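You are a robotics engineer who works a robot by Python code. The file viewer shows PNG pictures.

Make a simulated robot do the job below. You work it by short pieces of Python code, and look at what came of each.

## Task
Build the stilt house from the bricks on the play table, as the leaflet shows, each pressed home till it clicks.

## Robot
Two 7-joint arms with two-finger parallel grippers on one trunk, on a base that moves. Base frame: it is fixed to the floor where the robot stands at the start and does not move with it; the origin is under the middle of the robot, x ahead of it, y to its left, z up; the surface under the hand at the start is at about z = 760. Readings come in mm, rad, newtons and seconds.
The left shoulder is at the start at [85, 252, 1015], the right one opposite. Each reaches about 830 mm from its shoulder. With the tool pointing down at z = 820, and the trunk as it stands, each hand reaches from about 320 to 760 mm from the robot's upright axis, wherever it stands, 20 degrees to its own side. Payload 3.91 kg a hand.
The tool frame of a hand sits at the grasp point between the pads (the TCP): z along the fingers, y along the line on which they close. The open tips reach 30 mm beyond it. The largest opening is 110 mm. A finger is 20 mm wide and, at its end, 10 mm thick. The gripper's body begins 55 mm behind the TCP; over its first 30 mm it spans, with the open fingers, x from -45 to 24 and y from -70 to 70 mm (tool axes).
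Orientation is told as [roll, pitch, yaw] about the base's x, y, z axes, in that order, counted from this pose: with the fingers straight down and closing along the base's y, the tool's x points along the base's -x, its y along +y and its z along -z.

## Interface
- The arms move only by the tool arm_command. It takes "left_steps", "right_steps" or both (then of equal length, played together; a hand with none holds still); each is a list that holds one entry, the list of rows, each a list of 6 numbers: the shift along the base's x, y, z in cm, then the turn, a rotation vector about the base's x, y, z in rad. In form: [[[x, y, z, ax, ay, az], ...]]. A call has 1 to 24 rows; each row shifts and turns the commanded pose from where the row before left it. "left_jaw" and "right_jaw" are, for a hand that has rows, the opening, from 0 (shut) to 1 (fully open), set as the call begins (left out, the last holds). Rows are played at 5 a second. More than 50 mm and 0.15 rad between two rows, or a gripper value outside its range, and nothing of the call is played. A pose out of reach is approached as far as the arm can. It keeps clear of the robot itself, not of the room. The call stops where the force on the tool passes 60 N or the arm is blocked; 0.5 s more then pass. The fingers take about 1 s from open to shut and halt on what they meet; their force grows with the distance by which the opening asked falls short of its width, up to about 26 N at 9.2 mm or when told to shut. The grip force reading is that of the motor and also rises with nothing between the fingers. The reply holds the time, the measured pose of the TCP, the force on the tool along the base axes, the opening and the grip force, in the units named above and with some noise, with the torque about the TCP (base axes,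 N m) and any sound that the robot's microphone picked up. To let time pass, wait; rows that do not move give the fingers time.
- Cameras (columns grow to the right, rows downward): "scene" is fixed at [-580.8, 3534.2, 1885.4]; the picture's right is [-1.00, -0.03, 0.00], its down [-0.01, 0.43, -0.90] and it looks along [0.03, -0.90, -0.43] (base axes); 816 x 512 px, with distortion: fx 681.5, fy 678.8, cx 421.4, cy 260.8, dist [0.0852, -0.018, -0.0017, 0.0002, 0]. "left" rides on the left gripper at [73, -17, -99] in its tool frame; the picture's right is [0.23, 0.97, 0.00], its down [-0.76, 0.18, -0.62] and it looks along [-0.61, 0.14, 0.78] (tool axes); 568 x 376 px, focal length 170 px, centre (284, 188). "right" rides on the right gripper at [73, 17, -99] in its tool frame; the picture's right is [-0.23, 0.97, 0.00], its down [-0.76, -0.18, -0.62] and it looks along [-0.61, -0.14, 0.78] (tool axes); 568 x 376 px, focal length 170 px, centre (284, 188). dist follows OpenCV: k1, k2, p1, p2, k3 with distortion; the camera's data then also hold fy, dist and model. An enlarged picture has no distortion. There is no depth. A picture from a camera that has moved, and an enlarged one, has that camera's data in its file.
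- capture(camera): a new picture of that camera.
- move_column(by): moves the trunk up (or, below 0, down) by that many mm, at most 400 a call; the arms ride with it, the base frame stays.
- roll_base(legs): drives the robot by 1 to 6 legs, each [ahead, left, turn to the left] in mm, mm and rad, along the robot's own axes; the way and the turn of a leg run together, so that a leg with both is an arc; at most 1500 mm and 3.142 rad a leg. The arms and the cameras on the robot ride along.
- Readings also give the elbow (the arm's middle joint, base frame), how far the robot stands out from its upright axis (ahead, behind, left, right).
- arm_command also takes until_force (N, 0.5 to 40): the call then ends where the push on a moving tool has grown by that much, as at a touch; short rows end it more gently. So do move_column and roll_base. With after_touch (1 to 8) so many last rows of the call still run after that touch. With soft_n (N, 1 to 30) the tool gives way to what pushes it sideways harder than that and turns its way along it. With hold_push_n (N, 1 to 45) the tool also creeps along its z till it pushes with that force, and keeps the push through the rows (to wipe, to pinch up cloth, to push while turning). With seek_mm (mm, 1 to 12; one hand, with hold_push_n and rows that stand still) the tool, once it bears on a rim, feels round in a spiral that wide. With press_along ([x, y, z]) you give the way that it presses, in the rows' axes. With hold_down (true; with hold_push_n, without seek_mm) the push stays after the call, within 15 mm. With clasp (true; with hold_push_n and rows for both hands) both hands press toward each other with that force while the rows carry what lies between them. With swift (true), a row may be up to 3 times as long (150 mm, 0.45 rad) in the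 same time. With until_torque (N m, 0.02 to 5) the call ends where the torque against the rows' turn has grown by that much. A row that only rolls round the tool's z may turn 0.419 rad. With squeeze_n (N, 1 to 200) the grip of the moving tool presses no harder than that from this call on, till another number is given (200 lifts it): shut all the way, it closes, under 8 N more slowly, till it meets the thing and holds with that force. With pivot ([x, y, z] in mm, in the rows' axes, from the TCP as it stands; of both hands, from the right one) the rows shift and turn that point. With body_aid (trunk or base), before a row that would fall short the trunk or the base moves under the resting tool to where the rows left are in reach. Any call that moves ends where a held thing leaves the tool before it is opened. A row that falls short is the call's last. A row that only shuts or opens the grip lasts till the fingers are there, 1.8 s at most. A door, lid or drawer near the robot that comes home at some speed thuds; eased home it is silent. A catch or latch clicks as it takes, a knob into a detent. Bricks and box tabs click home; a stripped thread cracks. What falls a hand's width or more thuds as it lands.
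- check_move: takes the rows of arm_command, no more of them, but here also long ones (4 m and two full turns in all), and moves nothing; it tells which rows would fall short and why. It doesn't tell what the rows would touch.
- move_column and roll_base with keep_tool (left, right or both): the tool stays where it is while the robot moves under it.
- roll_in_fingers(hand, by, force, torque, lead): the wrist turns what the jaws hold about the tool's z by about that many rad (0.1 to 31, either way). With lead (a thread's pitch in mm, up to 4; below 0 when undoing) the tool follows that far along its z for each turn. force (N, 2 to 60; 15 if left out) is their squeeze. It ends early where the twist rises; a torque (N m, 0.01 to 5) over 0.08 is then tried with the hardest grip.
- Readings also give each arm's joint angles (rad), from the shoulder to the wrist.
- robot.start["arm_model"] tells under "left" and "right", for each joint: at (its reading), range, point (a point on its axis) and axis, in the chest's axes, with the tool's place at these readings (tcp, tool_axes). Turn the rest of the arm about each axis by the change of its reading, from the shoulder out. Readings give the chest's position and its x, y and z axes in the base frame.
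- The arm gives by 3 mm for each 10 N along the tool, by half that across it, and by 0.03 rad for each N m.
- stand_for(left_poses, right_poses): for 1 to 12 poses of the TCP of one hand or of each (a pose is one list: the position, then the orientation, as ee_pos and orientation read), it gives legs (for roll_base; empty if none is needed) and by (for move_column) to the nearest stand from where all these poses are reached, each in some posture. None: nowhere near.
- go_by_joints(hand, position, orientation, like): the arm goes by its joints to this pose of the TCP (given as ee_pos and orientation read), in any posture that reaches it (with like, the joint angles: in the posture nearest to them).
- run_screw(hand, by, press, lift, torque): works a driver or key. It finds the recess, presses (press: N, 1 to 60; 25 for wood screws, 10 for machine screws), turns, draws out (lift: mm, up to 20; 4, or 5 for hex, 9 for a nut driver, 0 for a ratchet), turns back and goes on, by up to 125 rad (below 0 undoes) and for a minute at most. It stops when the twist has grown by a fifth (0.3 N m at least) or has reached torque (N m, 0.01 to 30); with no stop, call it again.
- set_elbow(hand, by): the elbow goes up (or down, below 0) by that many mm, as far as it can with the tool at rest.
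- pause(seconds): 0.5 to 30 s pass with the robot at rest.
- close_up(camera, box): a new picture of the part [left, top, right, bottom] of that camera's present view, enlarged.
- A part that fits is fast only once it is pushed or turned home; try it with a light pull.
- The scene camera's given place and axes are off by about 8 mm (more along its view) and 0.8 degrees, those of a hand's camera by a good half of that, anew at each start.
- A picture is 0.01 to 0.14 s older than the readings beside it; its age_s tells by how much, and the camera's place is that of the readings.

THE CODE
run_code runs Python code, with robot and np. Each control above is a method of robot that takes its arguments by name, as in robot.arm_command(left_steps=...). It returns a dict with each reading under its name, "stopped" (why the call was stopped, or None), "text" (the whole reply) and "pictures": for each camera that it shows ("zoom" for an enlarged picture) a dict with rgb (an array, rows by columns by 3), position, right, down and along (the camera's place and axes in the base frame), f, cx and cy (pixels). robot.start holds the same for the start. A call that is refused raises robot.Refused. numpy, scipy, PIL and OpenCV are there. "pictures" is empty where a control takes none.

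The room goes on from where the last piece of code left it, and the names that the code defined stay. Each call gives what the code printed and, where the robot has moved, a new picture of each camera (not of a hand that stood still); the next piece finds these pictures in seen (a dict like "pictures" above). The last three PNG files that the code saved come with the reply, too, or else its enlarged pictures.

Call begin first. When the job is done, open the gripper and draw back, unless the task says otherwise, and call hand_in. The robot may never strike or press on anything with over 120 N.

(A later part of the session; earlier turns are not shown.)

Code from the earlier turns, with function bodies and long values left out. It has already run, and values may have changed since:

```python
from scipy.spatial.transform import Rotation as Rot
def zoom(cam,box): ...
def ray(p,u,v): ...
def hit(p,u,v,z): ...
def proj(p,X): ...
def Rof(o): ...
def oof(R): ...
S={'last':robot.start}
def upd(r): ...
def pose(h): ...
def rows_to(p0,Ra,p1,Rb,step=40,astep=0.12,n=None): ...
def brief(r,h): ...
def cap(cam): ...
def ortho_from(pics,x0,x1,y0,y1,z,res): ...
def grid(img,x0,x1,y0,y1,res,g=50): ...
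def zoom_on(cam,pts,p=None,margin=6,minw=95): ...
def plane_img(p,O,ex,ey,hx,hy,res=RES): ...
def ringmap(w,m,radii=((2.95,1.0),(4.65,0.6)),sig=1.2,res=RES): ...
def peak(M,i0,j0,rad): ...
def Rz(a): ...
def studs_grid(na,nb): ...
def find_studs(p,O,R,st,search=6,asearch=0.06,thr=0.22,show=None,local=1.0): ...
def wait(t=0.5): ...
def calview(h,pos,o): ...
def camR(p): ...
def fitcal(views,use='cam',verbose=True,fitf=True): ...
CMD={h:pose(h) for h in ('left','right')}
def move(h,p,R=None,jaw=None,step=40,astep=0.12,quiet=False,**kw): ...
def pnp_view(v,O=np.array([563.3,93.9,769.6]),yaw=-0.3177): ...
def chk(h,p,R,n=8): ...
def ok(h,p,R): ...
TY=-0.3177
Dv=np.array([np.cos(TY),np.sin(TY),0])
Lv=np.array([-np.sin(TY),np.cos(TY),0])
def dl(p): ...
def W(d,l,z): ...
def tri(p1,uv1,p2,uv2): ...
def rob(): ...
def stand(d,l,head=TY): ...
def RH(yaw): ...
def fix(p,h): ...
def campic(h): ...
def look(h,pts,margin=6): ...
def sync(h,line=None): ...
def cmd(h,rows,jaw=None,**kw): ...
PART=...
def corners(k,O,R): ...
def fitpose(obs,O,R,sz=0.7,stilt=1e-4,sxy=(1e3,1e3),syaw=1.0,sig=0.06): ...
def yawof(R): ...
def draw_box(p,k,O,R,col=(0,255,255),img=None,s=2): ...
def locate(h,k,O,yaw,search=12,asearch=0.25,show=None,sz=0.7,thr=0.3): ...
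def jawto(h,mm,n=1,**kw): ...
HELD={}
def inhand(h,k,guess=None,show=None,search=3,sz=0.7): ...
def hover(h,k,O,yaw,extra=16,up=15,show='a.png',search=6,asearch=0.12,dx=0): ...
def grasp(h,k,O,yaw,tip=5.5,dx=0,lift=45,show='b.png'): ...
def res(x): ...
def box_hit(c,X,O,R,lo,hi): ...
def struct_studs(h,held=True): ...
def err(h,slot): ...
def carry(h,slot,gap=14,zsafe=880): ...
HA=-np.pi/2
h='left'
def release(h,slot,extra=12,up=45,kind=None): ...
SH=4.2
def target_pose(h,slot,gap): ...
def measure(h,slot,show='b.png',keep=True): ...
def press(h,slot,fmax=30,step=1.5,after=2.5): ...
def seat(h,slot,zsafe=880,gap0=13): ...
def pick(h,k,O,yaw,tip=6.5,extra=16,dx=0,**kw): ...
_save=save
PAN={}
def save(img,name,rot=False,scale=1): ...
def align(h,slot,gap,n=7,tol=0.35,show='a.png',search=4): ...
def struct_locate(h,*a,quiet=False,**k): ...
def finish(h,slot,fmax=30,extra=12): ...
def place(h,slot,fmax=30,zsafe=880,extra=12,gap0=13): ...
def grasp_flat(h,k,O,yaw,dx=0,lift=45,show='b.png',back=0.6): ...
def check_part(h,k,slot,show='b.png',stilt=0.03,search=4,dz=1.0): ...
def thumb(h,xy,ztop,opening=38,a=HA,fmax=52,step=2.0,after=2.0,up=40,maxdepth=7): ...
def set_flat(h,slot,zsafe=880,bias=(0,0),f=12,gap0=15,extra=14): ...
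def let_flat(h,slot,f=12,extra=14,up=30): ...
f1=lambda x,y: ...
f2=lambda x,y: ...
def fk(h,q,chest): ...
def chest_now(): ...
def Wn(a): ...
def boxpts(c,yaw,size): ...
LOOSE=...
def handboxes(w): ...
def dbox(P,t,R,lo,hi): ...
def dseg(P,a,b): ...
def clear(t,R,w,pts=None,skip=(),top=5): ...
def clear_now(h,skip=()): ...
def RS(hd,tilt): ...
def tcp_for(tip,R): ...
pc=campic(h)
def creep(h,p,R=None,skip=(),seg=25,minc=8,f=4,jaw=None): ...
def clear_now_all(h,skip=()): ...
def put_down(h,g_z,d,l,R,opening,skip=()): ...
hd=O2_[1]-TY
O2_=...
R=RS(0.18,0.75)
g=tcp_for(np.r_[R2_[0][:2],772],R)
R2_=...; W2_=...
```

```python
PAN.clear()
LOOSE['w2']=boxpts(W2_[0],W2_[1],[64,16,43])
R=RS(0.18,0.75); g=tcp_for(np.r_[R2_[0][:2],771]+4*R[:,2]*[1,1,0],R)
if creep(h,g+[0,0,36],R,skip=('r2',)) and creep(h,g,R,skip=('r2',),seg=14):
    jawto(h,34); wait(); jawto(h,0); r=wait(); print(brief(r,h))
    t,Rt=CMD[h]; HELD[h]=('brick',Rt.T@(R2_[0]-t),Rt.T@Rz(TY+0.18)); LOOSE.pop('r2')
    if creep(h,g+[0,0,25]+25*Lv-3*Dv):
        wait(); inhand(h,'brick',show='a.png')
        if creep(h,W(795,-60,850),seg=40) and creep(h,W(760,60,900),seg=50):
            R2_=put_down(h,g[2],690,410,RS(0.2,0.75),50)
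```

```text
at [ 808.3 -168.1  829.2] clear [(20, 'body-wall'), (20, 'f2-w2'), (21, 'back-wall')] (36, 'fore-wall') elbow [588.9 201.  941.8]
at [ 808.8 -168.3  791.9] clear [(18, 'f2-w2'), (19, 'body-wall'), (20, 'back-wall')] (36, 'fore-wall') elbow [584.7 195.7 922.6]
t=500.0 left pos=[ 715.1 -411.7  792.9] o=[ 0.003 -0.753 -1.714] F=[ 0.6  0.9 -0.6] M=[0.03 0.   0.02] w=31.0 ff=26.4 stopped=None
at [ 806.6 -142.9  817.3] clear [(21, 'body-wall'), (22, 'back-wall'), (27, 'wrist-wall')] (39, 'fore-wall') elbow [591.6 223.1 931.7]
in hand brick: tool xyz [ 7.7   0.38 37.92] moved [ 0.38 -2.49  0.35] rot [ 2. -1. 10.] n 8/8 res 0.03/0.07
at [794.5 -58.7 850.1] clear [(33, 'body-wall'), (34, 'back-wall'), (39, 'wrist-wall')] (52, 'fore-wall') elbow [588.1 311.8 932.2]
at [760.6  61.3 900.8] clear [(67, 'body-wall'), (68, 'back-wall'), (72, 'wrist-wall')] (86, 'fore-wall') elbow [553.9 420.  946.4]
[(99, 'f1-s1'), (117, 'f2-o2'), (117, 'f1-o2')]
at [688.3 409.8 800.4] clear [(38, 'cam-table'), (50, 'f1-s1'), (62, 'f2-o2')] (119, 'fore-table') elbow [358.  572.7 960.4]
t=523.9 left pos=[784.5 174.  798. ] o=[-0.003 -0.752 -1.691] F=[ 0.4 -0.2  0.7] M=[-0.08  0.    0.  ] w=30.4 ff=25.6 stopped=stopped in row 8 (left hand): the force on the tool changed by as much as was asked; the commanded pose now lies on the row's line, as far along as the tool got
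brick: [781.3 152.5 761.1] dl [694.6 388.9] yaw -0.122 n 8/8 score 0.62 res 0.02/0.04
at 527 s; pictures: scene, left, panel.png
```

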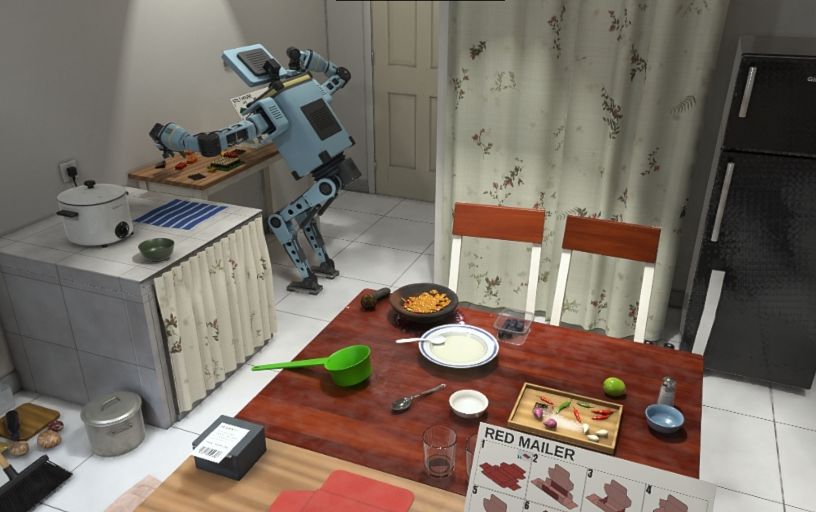

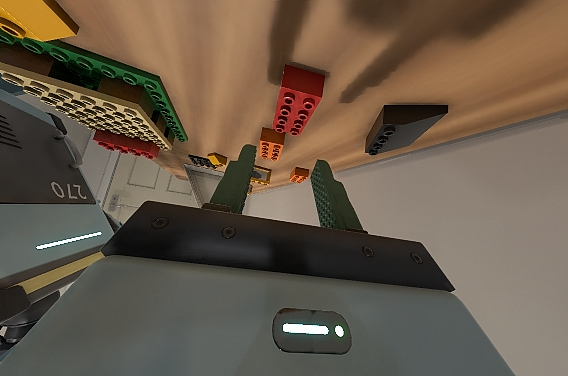

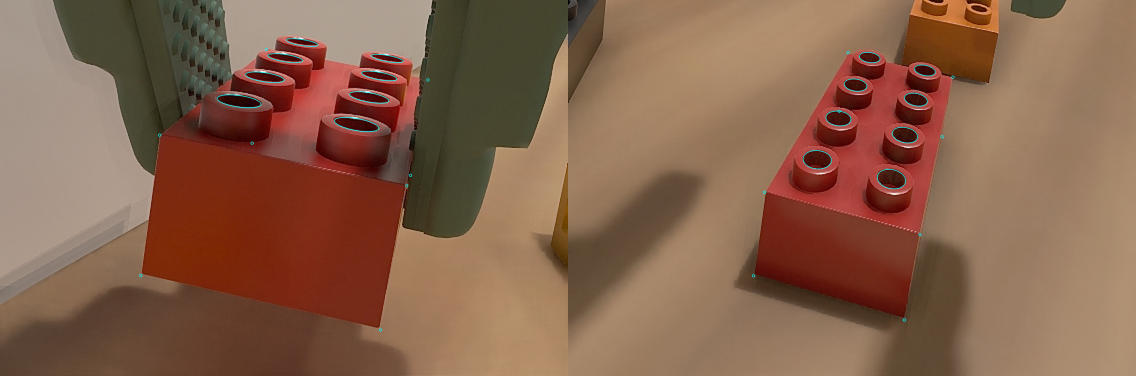

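```python
PAN.clear()
LOOSE['r2']=boxpts(R2_[0],R2_[1],[32,64,24])
ax=Rz(W2_[1])[:,0]
def wgrasp(hd,tl,back,z):
    R=RS(hd,tl); c=np.r_[W2_[0][:2],z]-ax*back   # middle of the pad zone on the window
    fw=R[:,2]*[1,1,0]; fw/=np.linalg.norm(fw)
    return tcp_for(c+fw*8,R),R
for hd,tl,b,z in[(0.1,0.8,16,786),(0.05,0.8,16,786),(0,0.8,16,786),(-0.05,0.8,16,786),(0,0.88,16,786),(0.05,0.88,16,786),(0,0.8,12,786)]:
    t,R=wgrasp(hd,tl,b,z); print(hd,tl,b,dl(t),clear(t,R,42,skip=('w2',)),clear(t+[0,0,35],R,42,skip=('w2',))[:2])
move(h,W(690,410,910),quiet=True); move(h,W(770,60,910),RS(0,0.82),jaw=44/110,quiet=True)
if creep(h,W(775,-70,850),seg=40) and creep(h,W(765,-140,825),seg=20):
    wait(); W2_=locate(h,'window',W2_[0],W2_[1],search=6,asearch=0.1,show='b.png') or W2_
    p=campic(h); print(proj(p,Wn([[696.3,-153,762],[639.7,-151.3,960],[711,-65.5,762.8]])))
```

```text
0.1 0.8 16 [ 747.1 -196.6  806.9] [(8, 'body-prop'), (15, 'f2-foot'), (17, 'back-prop'), (18, 'wrist-leaf'), (25, 'back-leaf')] [(0, 'wrist-leaf'), (7, 'back-leaf')]
0.05 0.8 16 [ 747.7 -196.5  806.9] [(12, 'body-prop'), (15, 'f2-foot'), (21, 'back-prop'), (25, 'wrist-leaf'), (29, 'back-leaf')] [(7, 'wrist-leaf'), (12, 'back-leaf')]
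0 0.8 16 [ 748.4 -196.5  806.9] [(15, 'f2-foot'), (16, 'body-prop'), (25, 'back-prop'), (31, 'wrist-leaf'), (34, 'cam-foot')] [(13, 'wrist-leaf'), (17, 'back-leaf')]
-0.05 0.8 16 [ 749.1 -196.5  806.9] [(15, 'f2-foot'), (19, 'body-prop'), (29, 'back-prop'), (34, 'cam-foot'), (36, 'f2-prop')] [(20, 'wrist-leaf'), (21, 'back-leaf')]
0 0.88 16 [ 748.4 -194.9  805.1] [(15, 'f2-foot'), (15, 'body-prop'), (22, 'cam-foot'), (26, 'back-prop'), (26, 'cam-table')] [(21, 'wrist-leaf'), (22, 'back-leaf')]
0.05 0.88 16 [ 747.7 -194.9  805.1] [(11, 'body-prop'), (15, 'f2-foot'), (22, 'back-prop'), (22, 'cam-foot'), (26, 'cam-table')] [(14, 'wrist-leaf'), (16, 'back-leaf')]
0 0.8 12 [ 750.1 -200.1  806.9] [(15, 'f2-foot'), (16, 'body-prop'), (26, 'back-prop'), (33, 'wrist-leaf'), (34, 'cam-foot')] [(15, 'wrist-leaf'), (18, 'back-leaf')]
at [776.2 -69.4 848.1] clear [(34, 'wrist-wall'), (38, 'elbow-house'), (46, 'fore-house')] (38, 'elbow-house') elbow [583.5 306.  919. ]
at [ 765.9 -140.1  822.9] clear [(25, 'f2-w2'), (32, 'cam-s2'), (33, 'elbow-house')] (33, 'elbow-house') elbow [588.7 250.3 914.2]
window: [ 644.5 -451.8  760.4] dl [ 753.4 -227.9] yaw -1.469 n 3/4 score 0.47 res 0.05/0.05
[[209.92500863  90.28272806]
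 [ 47.80007465 363.00584439]
 [178.25163243 -88.61155749]]
at 543 s; pictures: scene, left, panel.png
```

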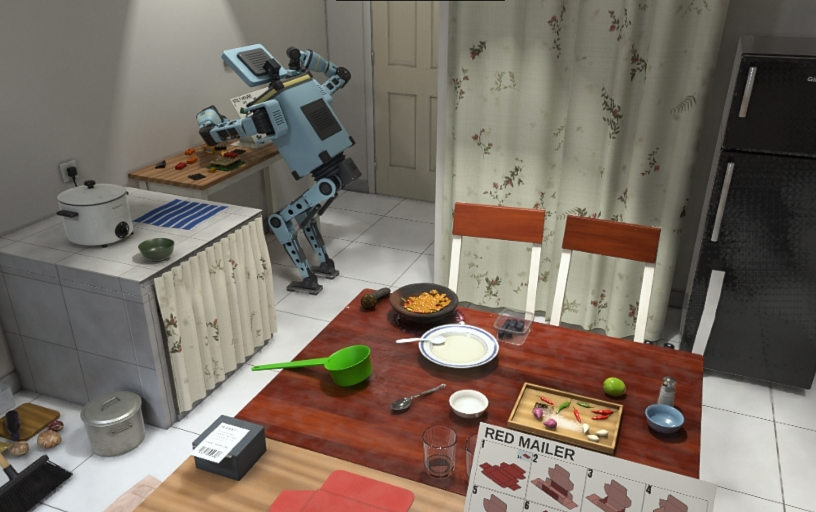

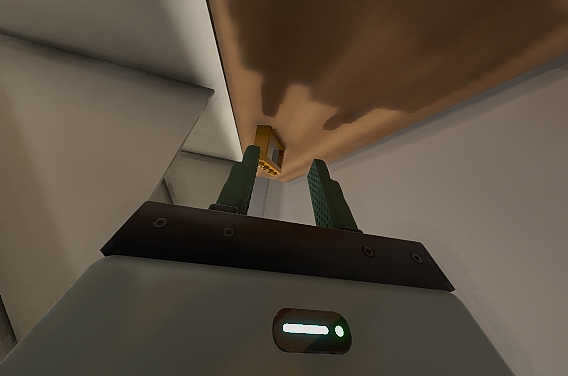

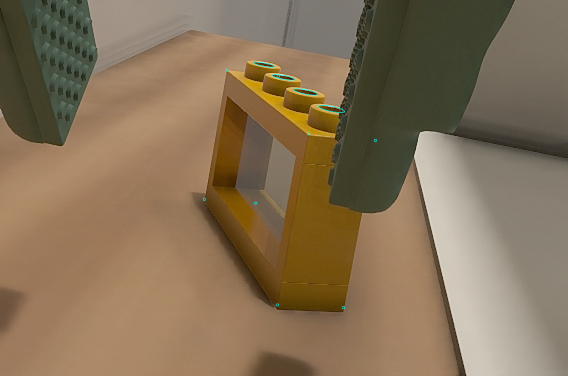

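```python
PAN.clear()
W2_=(W(754.3,-225.6,760),-1.467); ax=Rz(W2_[1])[:,0]; LOOSE['w2']=boxpts(W2_[0],W2_[1],[64,16,43])
g,R=wgrasp(0,0.84,16,786); print(dl(g))
if creep(h,g+45*Lv,R,seg=15) and creep(h,g,R,skip=('w2',),seg=12):
    wait(); z=zoom('left',[225,105,355,191]); save(z['rgb'],'a.png',True)
```

```text
[ 747.8 -196.7  806. ]
at [ 748.1 -150.7  804. ] clear [(13, 'f2-foot'), (16, 'cam-s2'), (17, 'elbow-house')] (17, 'elbow-house') elbow [584.9 251.2 896.2]
at [ 747.8 -196.8  804.2] clear [(13, 'f2-foot'), (14, 'body-prop'), (24, 'back-prop')] (26, 'elbow-house') elbow [585.2 207.4 902.4]
at 548 s; pictures: scene, left, panel.png
```

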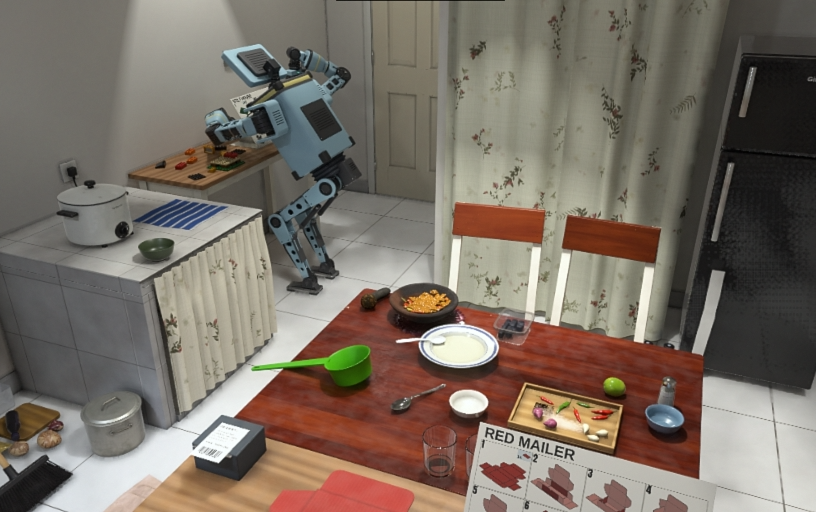

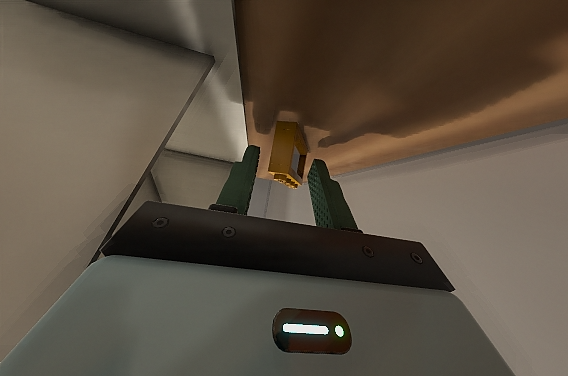

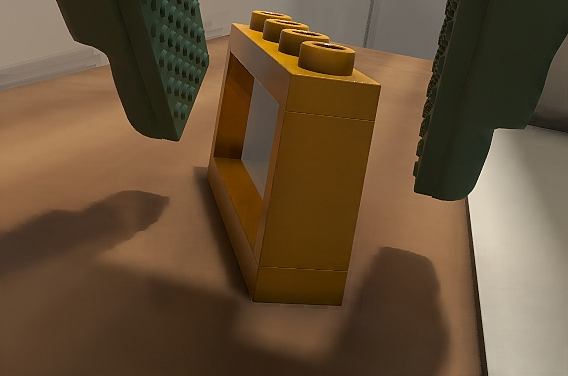

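```python
PAN.clear()
for w in (32,26,22,18,0):
    r=jawto(h,w); print(w,round(r[h+'_gripper_width'],1),round(r[h+'_finger_force'],1),r[h+'_force'])
r=wait(); print(brief(r,h))
z=zoom('left',[225,105,355,191]); save(z['rgb'],'a.png',True)
```

```text
32 32.4 0.0 [0.1, -0.4, 0.4]
26 26.1 0.0 [0.3, 0.7, 0.7]
22 22.3 0.0 [0.3, 0.1, -0.4]
18 18.6 0.1 [0.0, 0.3, -0.4]
0 15.2 26.2 [0.1, -0.4, -0.2]
t=551.9 left pos=[ 648.8 -420.4  804. ] o=[ 0.    -0.839 -1.889] F=[ 0.2 -0.6  0.2] M=[-0.02  0.   -0.02] w=15.2 ff=26.2 stopped=None
at 552 s; pictures: scene, left, panel.png
```

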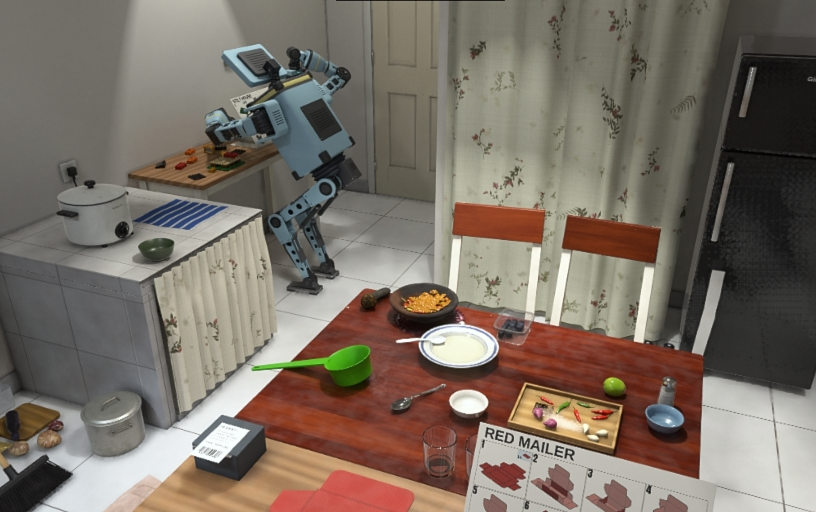

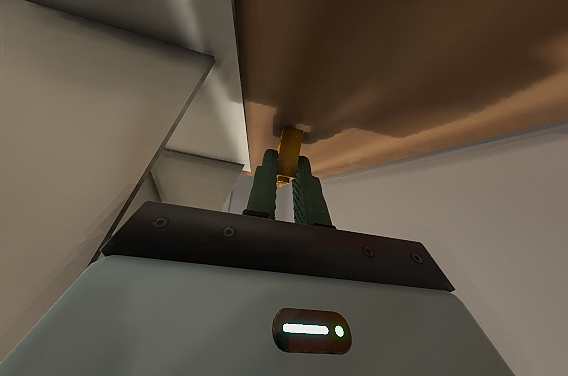

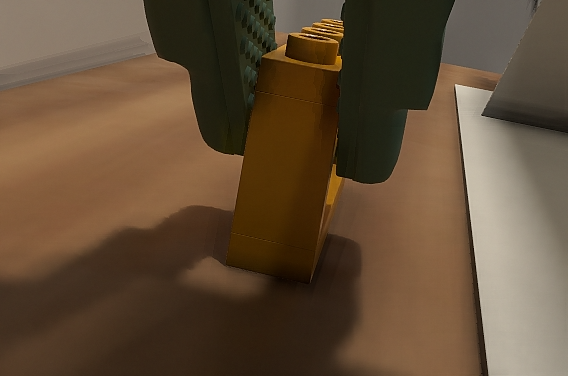

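```python
PAN.clear()
def put_down(h,g_z,d,l,R,opening,skip=()):
    t=CMD[h][0]; X=W(d,l,max(t[2],g_z+70))
    if not ok(h,X,R): return None
    move(h,X,R,quiet=True); print(clear_now(h,skip)[:3])
    if not creep(h,W(d,l,g_z+7),R,skip=skip,seg=40): return None
    wait()
    r=cmd(h,[[0,0,-0.06,0,0,0]]*22,until_force=3); print(brief(r,h))
    if not r['stopped'] or r[h+'_ee_pos'][2]>g_z+2.5: print('touch not where expected'); return None
    k,o,Ro=HELD[h]; t,Rt=CMD[h]; O=t+Rt@o; yaw=yawof(Rt@Ro)
    jawto(h,opening); wait(); HELD[h]=None
    move(h,t+[0,0,50],step=12,quiet=True); wait()
    return locate(h,k,np.r_[O[:2],760],yaw,search=6,asearch=0.15,show='b.png')
t,Rt=CMD[h]; gz=pose(h)[0][2]; HELD[h]=('window',Rt.T@(W(748,-227,760)-t),Rt.T@Rz(TY-np.pi/2)); LOOSE.pop('w2')
if creep(h,t+[0,0,8]) and creep(h,t+[0,0,25]+18*Dv+30*Lv,seg=15) and creep(h,W(775,-70,870),seg=30) and creep(h,W(760,60,920),seg=50):
    W2_=put_down(h,gz,620,450,RS(0,0.84),40)
```

```text
at [ 748.6 -195.5  811.5] clear [(17, 'body-prop'), (26, 'f2-foot'), (27, 'back-prop')] (30, 'elbow-house') elbow [584.6 202.8 906.6]
at [ 766.5 -166.   828.9] clear [(36, 'elbow-house'), (41, 'back-leaf'), (43, 'wrist-wall')] (36, 'elbow-house') elbow [589.8 224.4 915.1]
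at [774.6 -69.1 868.3] clear [(36, 'wrist-wall'), (44, 'elbow-house'), (49, 'fore-wall')] (44, 'elbow-house') elbow [587.9 308.6 924.2]
at [760.2  61.2 919.3] clear [(50, 'wrist-wall'), (62, 'fore-wall'), (64, 'back-wall')] (62, 'fore-wall') elbow [553.6 411.7 941.7]
[(113, 'f1-r2'), (124, 'f2-r2'), (135, 'f2-house')]
at [620.7 451.9 809.3] clear [(34, 'f1-r2'), (35, 'cam-table'), (61, 'f2-r2')] (114, 'fore-table') elbow [314.9 581.5 988.6]
t=579.3 left pos=[730.3 236.  808.3] o=[-0.002 -0.841 -1.888] F=[-0.5  0.3  1.6] M=[-0.03  0.04 -0.03] w=15.1 ff=25.7 stopped=stopped in row 6 (left hand): the force on the tool changed by as much as was asked; the commanded pose now lies on the row's line, as far along as the tool got
touch not where expected
at 579 s; pictures: scene, left
```

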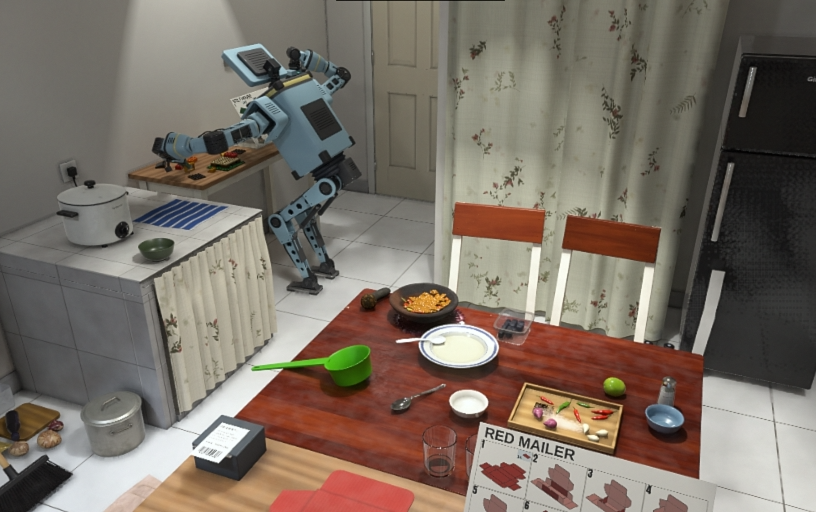

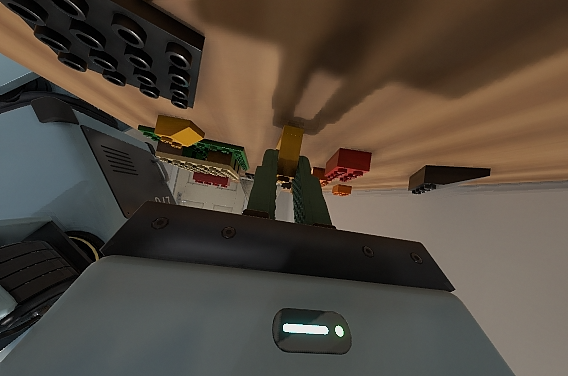

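```python
PAN.clear()
r=wait(); print(brief(r,h))
z=zoom('left',[225,105,355,191]); _save(z['rgb'],'w.png',True,1.6)
locate(h,'brick',R2_[0],R2_[1],search=6,asearch=0.1,sz=5)
z=zoom('scene',[135,120,255,195]); _save(z['rgb'],'s.png')
```

```text
t=579.8 left pos=[730.3 236.  808.3] o=[-0.002 -0.841 -1.888] F=[-1.  -1.   0.2] M=[-0.04  0.04  0.01] w=15.1 ff=25.1 stopped=None
brick: [779.  135.7 759.4] dl [697.6 372.2] yaw -0.124 n 6/8 score 0.46 res 0.02/0.03
at 580 s; pictures: scene, w.png, s.png
```

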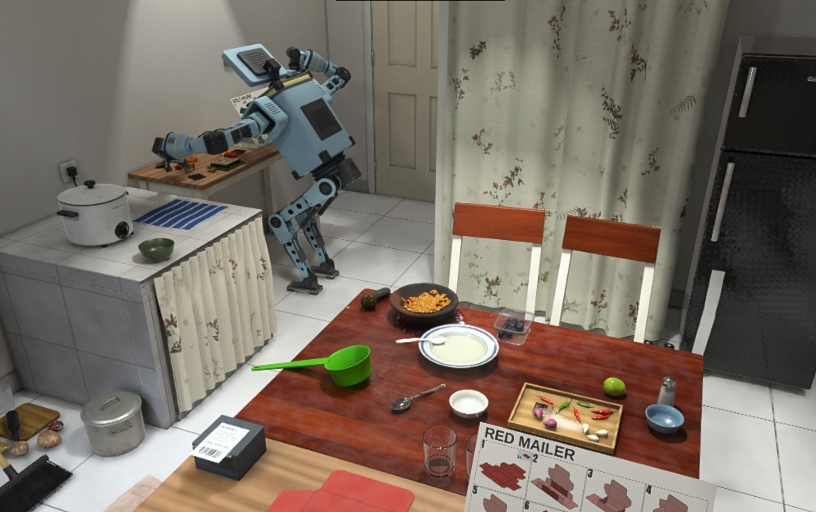

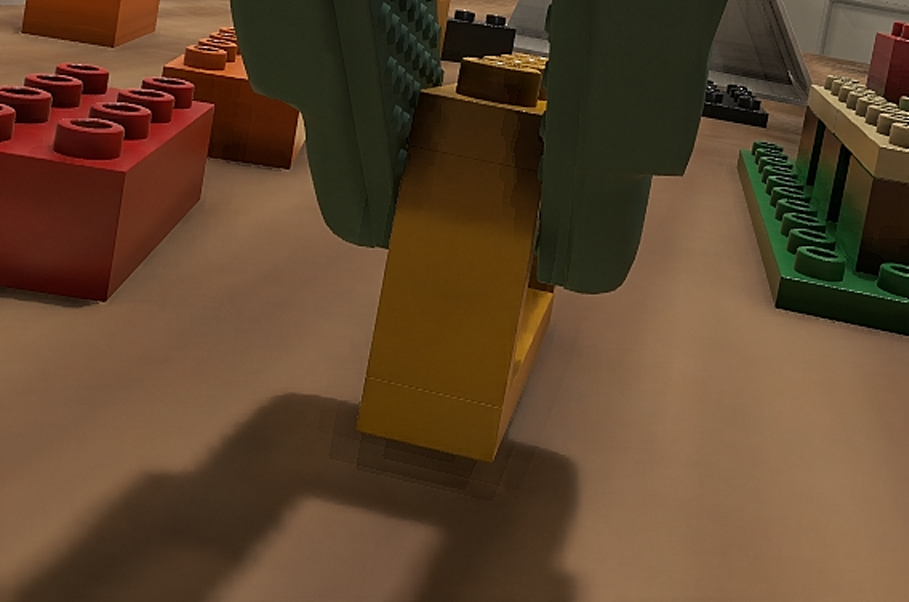

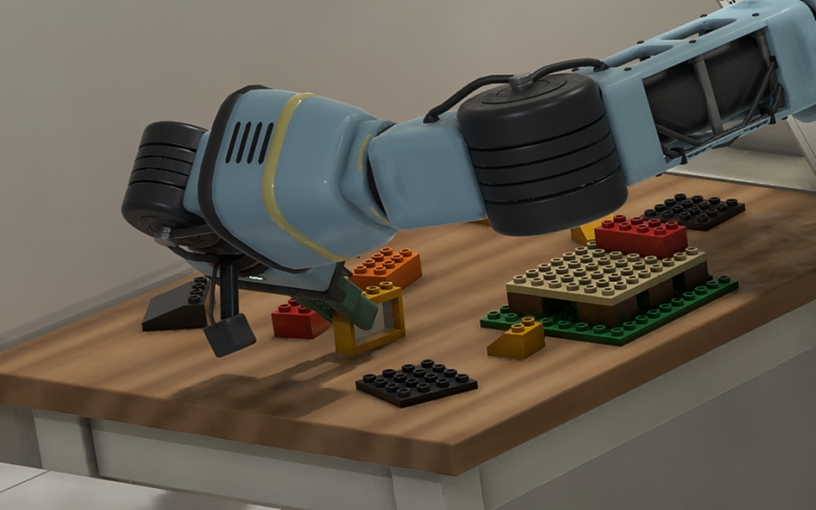

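```python
PAN.clear()
r=cmd(h,[[0,0,-0.05,0,0,0]]*8,until_force=7); print(brief(r,h))
for w in (13,17,22,40):
    r=jawto(h,w); wait()
k,o,Ro=HELD[h]; t,Rt=CMD[h]; O=t+Rt@o; HELD[h]=None
move(h,t+[0,0,55],step=10,quiet=True); move(h,np.r_[O[:2],880],RH(TY-np.pi/2),jaw=0.6,quiet=True); wait()
W2_=locate(h,'window',np.r_[O[:2],760],TY-np.pi/2,search=7,asearch=0.15,show='a.png')
R2_=locate(h,'brick',R2_[0],R2_[1],search=10,asearch=0.1,show='b.png')
```

```text
t=581.7 left pos=[730.9 235.4 806. ] o=[ 0.003 -0.848 -1.889] F=[-0.2  1.1  4.1] M=[-0.28  0.1  -0.01] w=15.2 ff=26.4 stopped=None
window: [718.9 200.  759.9] dl [620.4 414.6] yaw -1.886 n 4/4 score 0.59 res 0.03/0.04
brick: [781.2 152.9 760.2] dl [694.3 389.3] yaw -0.118 n 3/8 score 0.55 res 0.05/0.08
at 590 s; pictures: scene, left, panel.png
```

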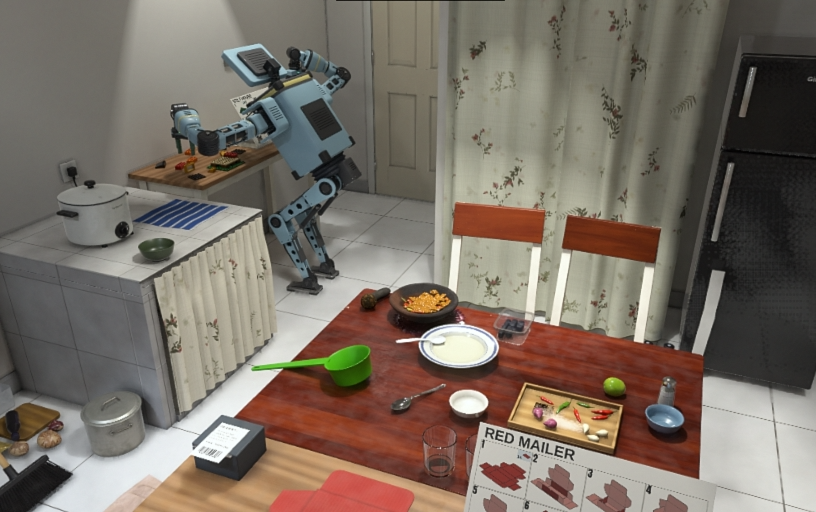

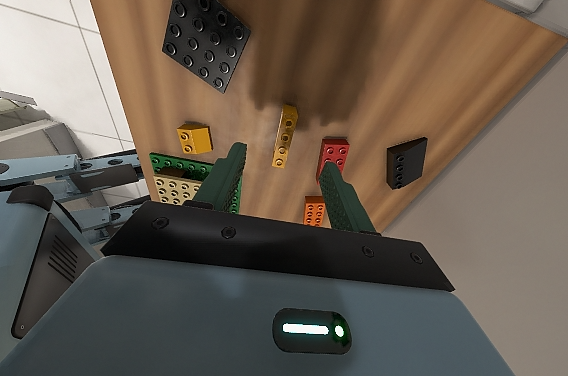

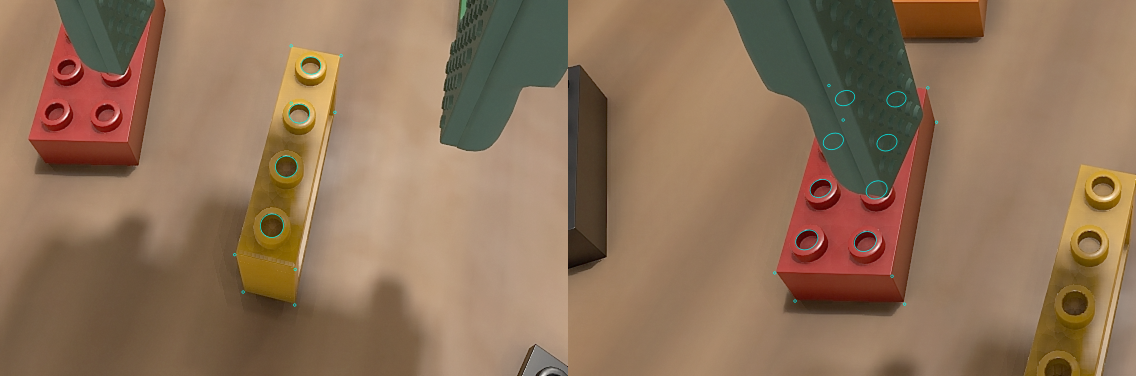

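```python
PAN.clear()
move(h,W(680,380,910),RH(-1.0),quiet=True)
stand(110,100)
slot=([0,48,32],HA)
if pick(h,'brick',R2_[0],R2_[1],extra=14): print(place(h,slot,fmax=27,zsafe=890))
```

```text
stand [106.3 106.6] -0.315 stopped None L [600.7 486.5 909.4] R [ 369.2 -295.3 1050.4]
brick: [781.  153.6 758.3] dl [694.  389.9] yaw -0.117 n 8/8 score 0.61 res 0.03/0.07
t=601.6 left pos=[780.1 153.3 795.4] o=[-0.001  0.001 -0.121] F=[0.1 1.1 0.3] M=[-0.01  0.01 -0.01] w=62.1 ff=25.8 stopped=None
t=602.6 left pos=[781.5 153.3 839.6] o=[-0.001  0.001 -0.121] F=[ 0.4  0.3 -0.4] M=[ 0.01  0.04 -0.02] w=62.1 ff=25.8 stopped=None
in hand brick: tool xyz [ 0.17  0.3  35.96] moved [-0.17  0.3   0.54] rot [-1. -5. -2.] n 8/8 res 0.04/0.06
in hand brick: tool xyz [ 0.16  0.33 35.96] moved [0.   0.03 0.  ] rot [-1. -2.  1.] n 8/8 res 0.02/0.04
   err [-0.38 -0.51 15.05] rot [-8.  4. -1.]  n 13/13/13 res 0.06
   err [-0.39 -0.48 13.04] rot [-8.  5. -1.]  n 13/13/13 res 0.03
   err [ 0.56 -1.07  6.53] rot [-9.  5. -1.]  n 18/18/18 res 0.06
   err [ 0.17 -0.08  6.53] rot [-9.  4. -0.]  n 18/18/18 res 0.05
in hand brick: tool xyz [ 0.12  0.33 35.95] moved [ 0.04 -0.01  0.01] rot [-1. -1. -0.] n 8/8 res 0.02/0.04
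struct [566.92  93.67 760.46] yaw -0.3199 tilt [-1. -1.] n 18/18/18 res 0.05
   now [-0.03 -0.45  3.23] rot [-11.   4.   1.]
  >> heard: click
press: z831.6 F[0 1 4] | z831.5 F[0 1 8] | z831.4 F[ 0  1 10] | z831.3 F[-1  2 14] | z830.5 F[-1  2 17] | z830.2 F[ 0  2 21] | z827.9 F[-1  2 20] | z827.8 F[-1  3 24] clicks 1
in hand brick: tool xyz [ 0.07  0.33 35.96] moved [ 0.05  0.   -0.02] rot [ 0. -1. -0.] n 8/8 res 0.02/0.05
struct [566.83  93.62 751.01] yaw -0.3184 tilt [2. 1.] n 15/15/15 res 0.08
   now [ 0.07 -0.53 -0.2 ] rot [-9.  2. -1.]
released t=625.2 left pos=[582.5 137.7 826.7] o=[ 0.003  0.    -1.888] F=[ 0.7 -0.3  2.2] M=[ 0.01 -0.05 -0.02] w=76.3 ff=0.0 stopped=None
struct [566.94  93.59 761.55] yaw -0.3199 tilt [ 2. -3.] n 36/36/36 res 0.05
True
at 627 s; pictures: scene, right, left, panel.png
```

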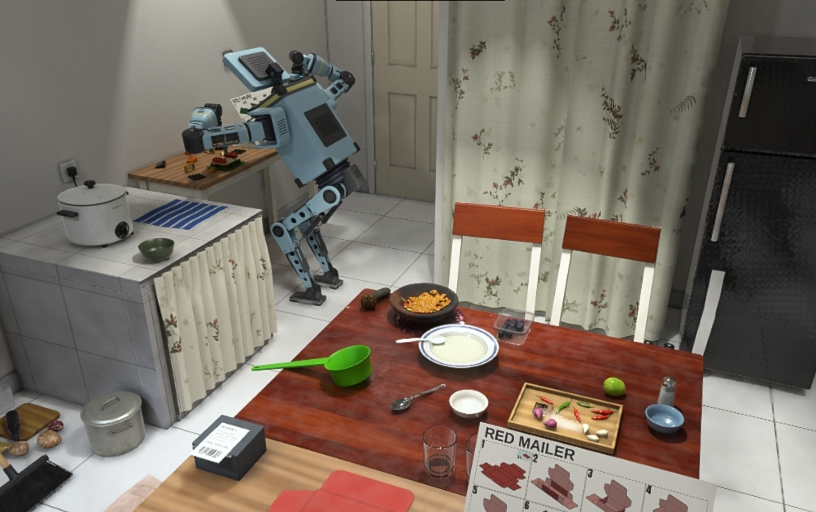

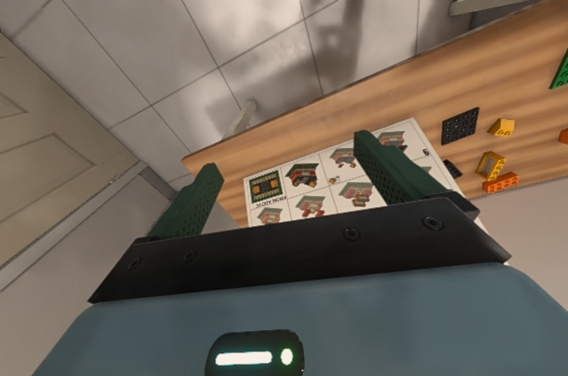

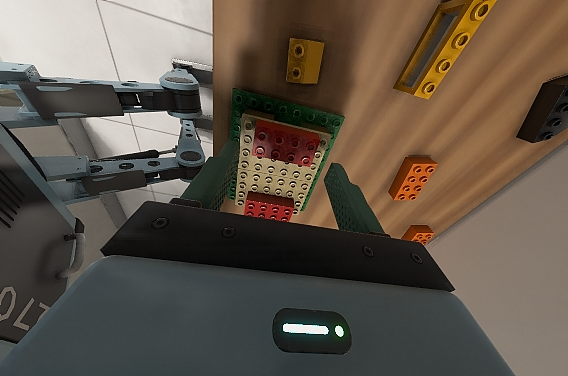

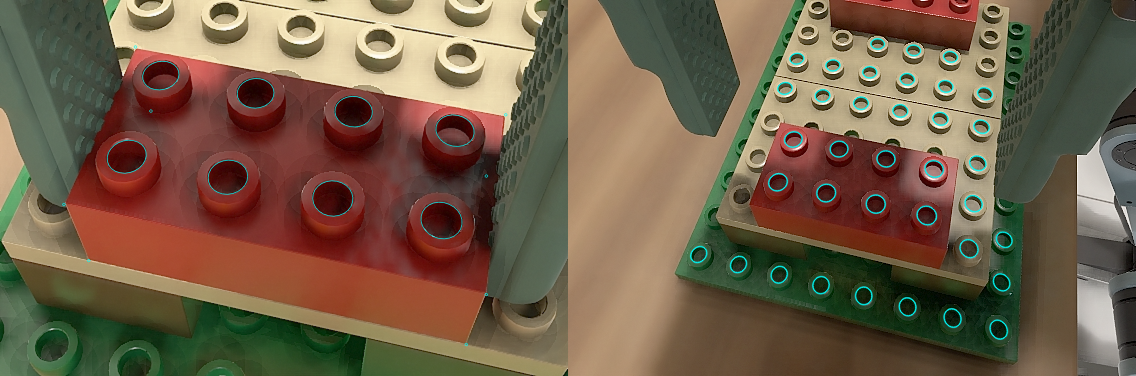

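```python
PAN.clear()
STILT=[0.004]
def inhand(h,k,guess=None,show=None,search=3,sz=0.7):
    t,R=CMD[h]; o,Ro=guess if guess is not None else HELD[h][1:]
    O=t+R@o; Rp=R@Ro; top=PART[k]['size'][2]+SH; st=PART[k]['st']
    p=look(h,corners(k,O,Rp),margin=6)
    idx,P,Sc=find_studs(p,O+Rp[:,2]*top,Rp,st,search,0.04,thr=0.3)
    if len(idx)<2: print('inhand: too few studs'); return None
    O1,R1,e=fitpose([(p,np.c_[st[idx],np.full(len(idx),top)],P)],O,Rp,sz=sz,stilt=STILT[0],syaw=0.02)
    HELD[h]=(k,R.T@(O1-t),R.T@R1)
    print(f'in hand {k}: {np.round(HELD[h][1],2)} moved {np.round(Rp.T@(O1-O),2)} rot {np.round(Rot.from_matrix(Rp.T@R1).as_rotvec()*1e3)} n {len(idx)}/{len(st)} res {np.median(e):.2f}')
    if show: save(draw_box(p,k,O1,R1),show,True)
    return O1,R1
STILT[0]=1e-4
slot=([24,0,32],HA)
if pick(h,'window',W2_[0],W2_[1],tip=23,extra=18) and carry(h,slot,32,zsafe=925):
    wait(); inhand(h,'window',show='b.png')
    print(align(h,slot,32,n=3,tol=0.8,search=6))
    move(h,CMD[h][0]-[0,0,err(h,slot)[0][2]-22],step=4,quiet=True,until_force=4)
    print(align(h,([24,-0.15,32],HA),22,tol=0.2))
```

```text
window: [718.2 200.8 760.9] dl [619.6 415.2] yaw -1.885 n 4/4 score 0.59 res 0.03/0.04
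t=632.9 left pos=[718.3 201.1 813.4] o=[-0.002  0.    -1.89 ] F=[-0.3  0.  -0.4] M=[-0.01  0.02  0.03] w=14.7 ff=25.7 stopped=None
t=633.9 left pos=[718.4 201.3 857.3] o=[-0.002  0.    -1.89 ] F=[ 0.7  0.1 -0.6] M=[-0.01 -0.01 -0.01] w=14.7 ff=26.0 stopped=None
in hand window: [ 0.93  0.27 52.39] moved [-0.93  0.27  0.61] rot [ 0. -0.  2.] n 4/4 res 0.04
in hand window: [ 0.81  0.35 52.46] moved [ 0.11  0.08 -0.07] rot [-0.  0.  0.] n 4/4 res 0.04
   err [ 0.08 -0.15 32.37] rot [-4. -1.  4.]  n 35/36/36 res 0.06
True
   err [-0.06 -0.28 22.41] rot [-3. -0.  3.]  n 33/34/34 res 0.07
   err [-0.02 -0.27 22.48] rot [-3. -0.  3.]  n 32/34/34 res 0.06
   err [-0.04 -0.28 22.47] rot [-3.  0.  3.]  n 32/34/34 res 0.06
True
at 642 s; pictures: scene, left, panel.png
```

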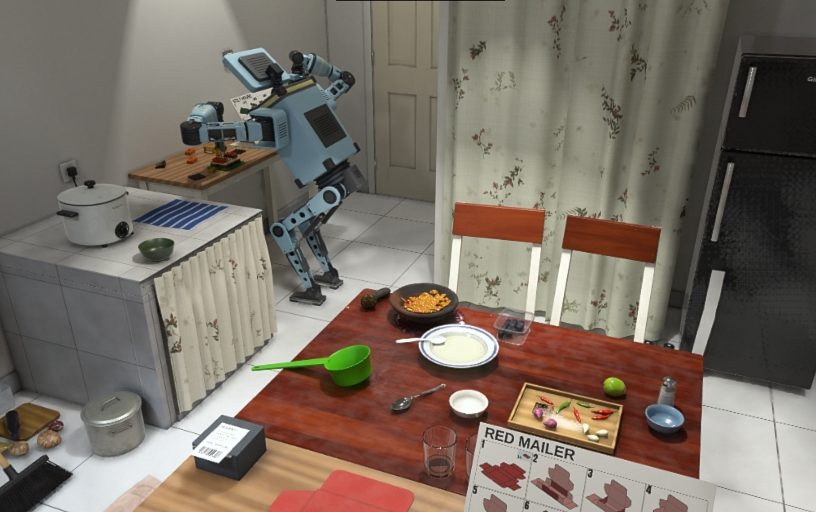

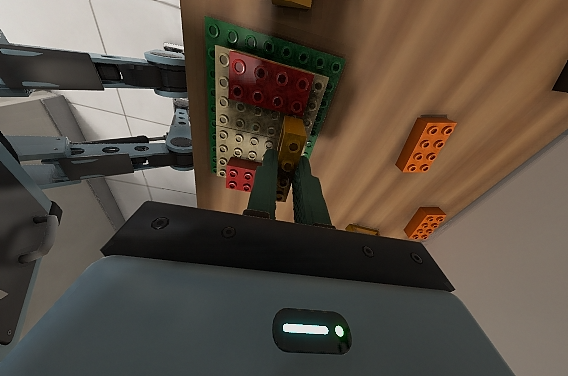

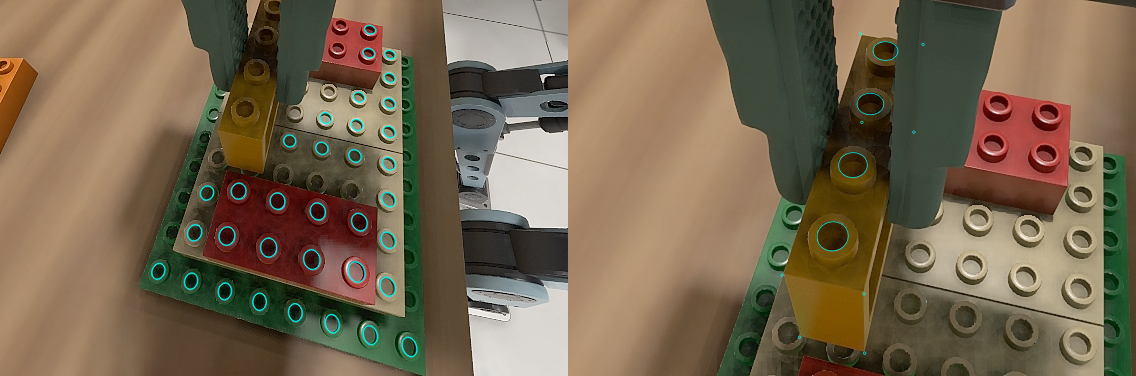

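```python
PAN.clear()
r=cmd(h,[[0,0,-0.1,0,0,0]]*24,until_force=3); print(brief(r,h)); wait()
e,rv=measure(h,slot,keep=False)
```

```text
t=646.6 left pos=[590.1  85.4 847.4] o=[-0.002  0.    -1.89 ] F=[0.2 0.1 0.3] M=[0.03 0.02 0.03] w=14.7 ff=26.1 stopped=stopped in row 21 (left hand): the force on the tool changed by as much as was asked; the commanded pose now lies on the row's line, as far along as the tool got
in hand window: [ 0.84  0.34 52.46] moved [-0.02 -0.01 -0.  ] rot [ 0.  0. -0.] n 4/4 res 0.06
struct [567.12  93.64 759.39] yaw -0.3223 tilt [-0. -3.] n 27/29/29 res 0.07
   now [0.06 0.07 3.57] rot [-3. -0.  3.]
at 647 s; pictures: scene, left, panel.png
```

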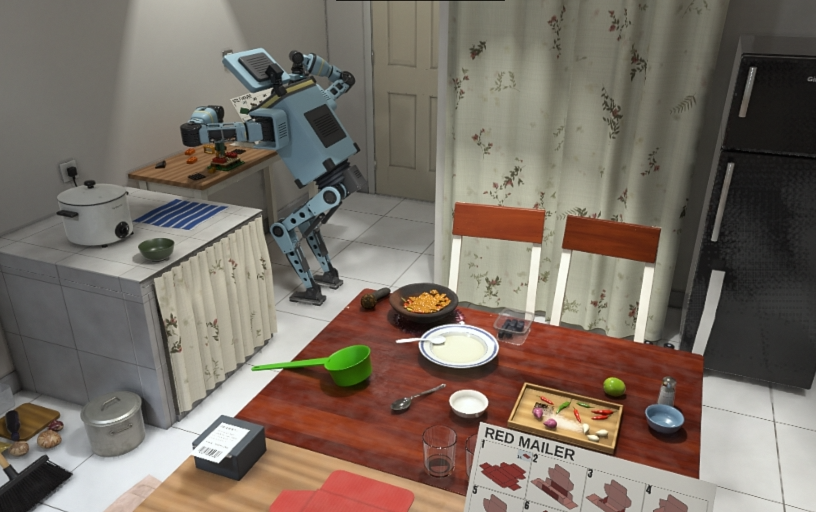

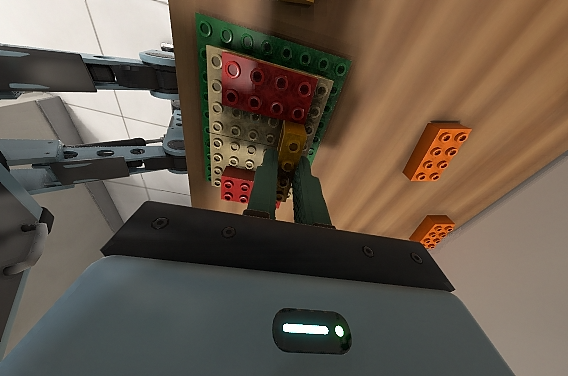

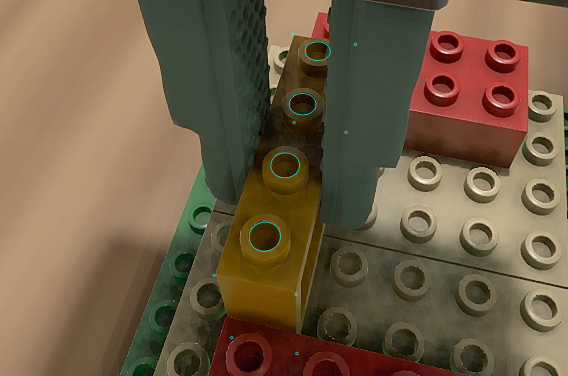

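```python
PAN.clear()
def home(h,slot,fmax=25,extra=12):
    c=press(h,slot,fmax); e,rv=measure(h,slot)
    if not c or e[2]>0.8: print('NOT HOME'); return False
    release(h,slot,extra); struct_locate(h,3,show='c.png',held=False,near=np.array(slot[0],float)); return True
ZS=[905]
def pick(h,k,O,yaw,tip=6.5,extra=16,dx=0,flat=False,**kw):
    t,R=CMD[h]
    if t[2]<ZS[0]: move(h,[t[0],t[1],ZS[0]],quiet=True)
    A=hover(h,k,O,yaw,extra=extra,dx=dx,**kw)
    if A is None: return False
    if np.linalg.norm(A[0][:2]-np.array(O[:2]))>4 or abs(A[1]-yaw)>0.06: A=hover(h,k,A[0],A[1],extra=extra,dx=dx,search=3,asearch=0.05)
    print('clear',clear(np.r_[A[0][:2],790+tip],RH(A[1]),PART[k]['size'][1]+extra,skip=tuple(LOOSE))[:3])
    return grasp_flat(h,k,*A,dx=dx) if flat else grasp(h,k,*A,tip=tip,dx=dx)
if home(h,slot):
    move(h,np.r_[CMD[h][0][:2],915],quiet=True); move(h,W(660,110,915),RH(-0.6),jaw=1,quiet=True); wait()
    W1_=locate(h,'window',[718,-116,760],-0.5,search=10,asearch=0.3,show='a.png')
    Y1_=locate(h,'tip',[630,-80,760],0.75+np.pi/2,search=10,asearch=0.5)
    P1_=locate(h,'plate',[574,-144,760],-0.25,search=7,asearch=0.2)
    O1_=locate(h,'brick',[822,-96,760],-0.1,search=10,asearch=0.3)
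```

```text
>> heard: click
press: z847.3 F[1 1 4] | z847.1 F[0 1 7] | z846.9 F[0 0 9] | z844.5 F[0 2 8] | z844.1 F[ 0  1 11] | z844.0 F[ 0  2 18] clicks 1
in hand window: [ 0.82  0.35 52.45] moved [0.02 0.01 0.01] rot [ 0.  0. -1.] n 4/4 res 0.05
struct [566.98  93.62 752.73] yaw -0.3223 tilt [ 3. -2.] n 28/29/29 res 0.07
   now [0.11 0.04 0.3 ] rot [-1. -3.  2.]
released t=654.3 left pos=[589.8  86.2 843.3] o=[ 0.002  0.001 -1.89 ] F=[ 0.2  0.  -0.2] M=[-0.04 -0.01  0.02] w=28.5 ff=0.1 stopped=None
struct [566.93  93.51 760.42] yaw -0.3229 tilt [ 1. -4.] n 36/36/36 res 0.06
window: [ 719.7 -118.8  759.8] dl [720.8 112. ] yaw -0.424 n 4/4 score 0.59 res 0.01/0.02
tip: [628.5 -80.7 759.9] dl [622.3 119.6] yaw 2.293 n 2/2 score 0.60 res 0.01/0.01
plate: [ 570.2 -148.8  755.9] dl [588.1  36.7] yaw -0.254 n 16/16 score 0.53 res 0.06/0.21
brick: [819.1 -98.  759.8] dl [808.7 162.8] yaw -0.098 n 8/8 score 0.61 res 0.02/0.03
at 660 s; pictures: scene, left, panel.png
```

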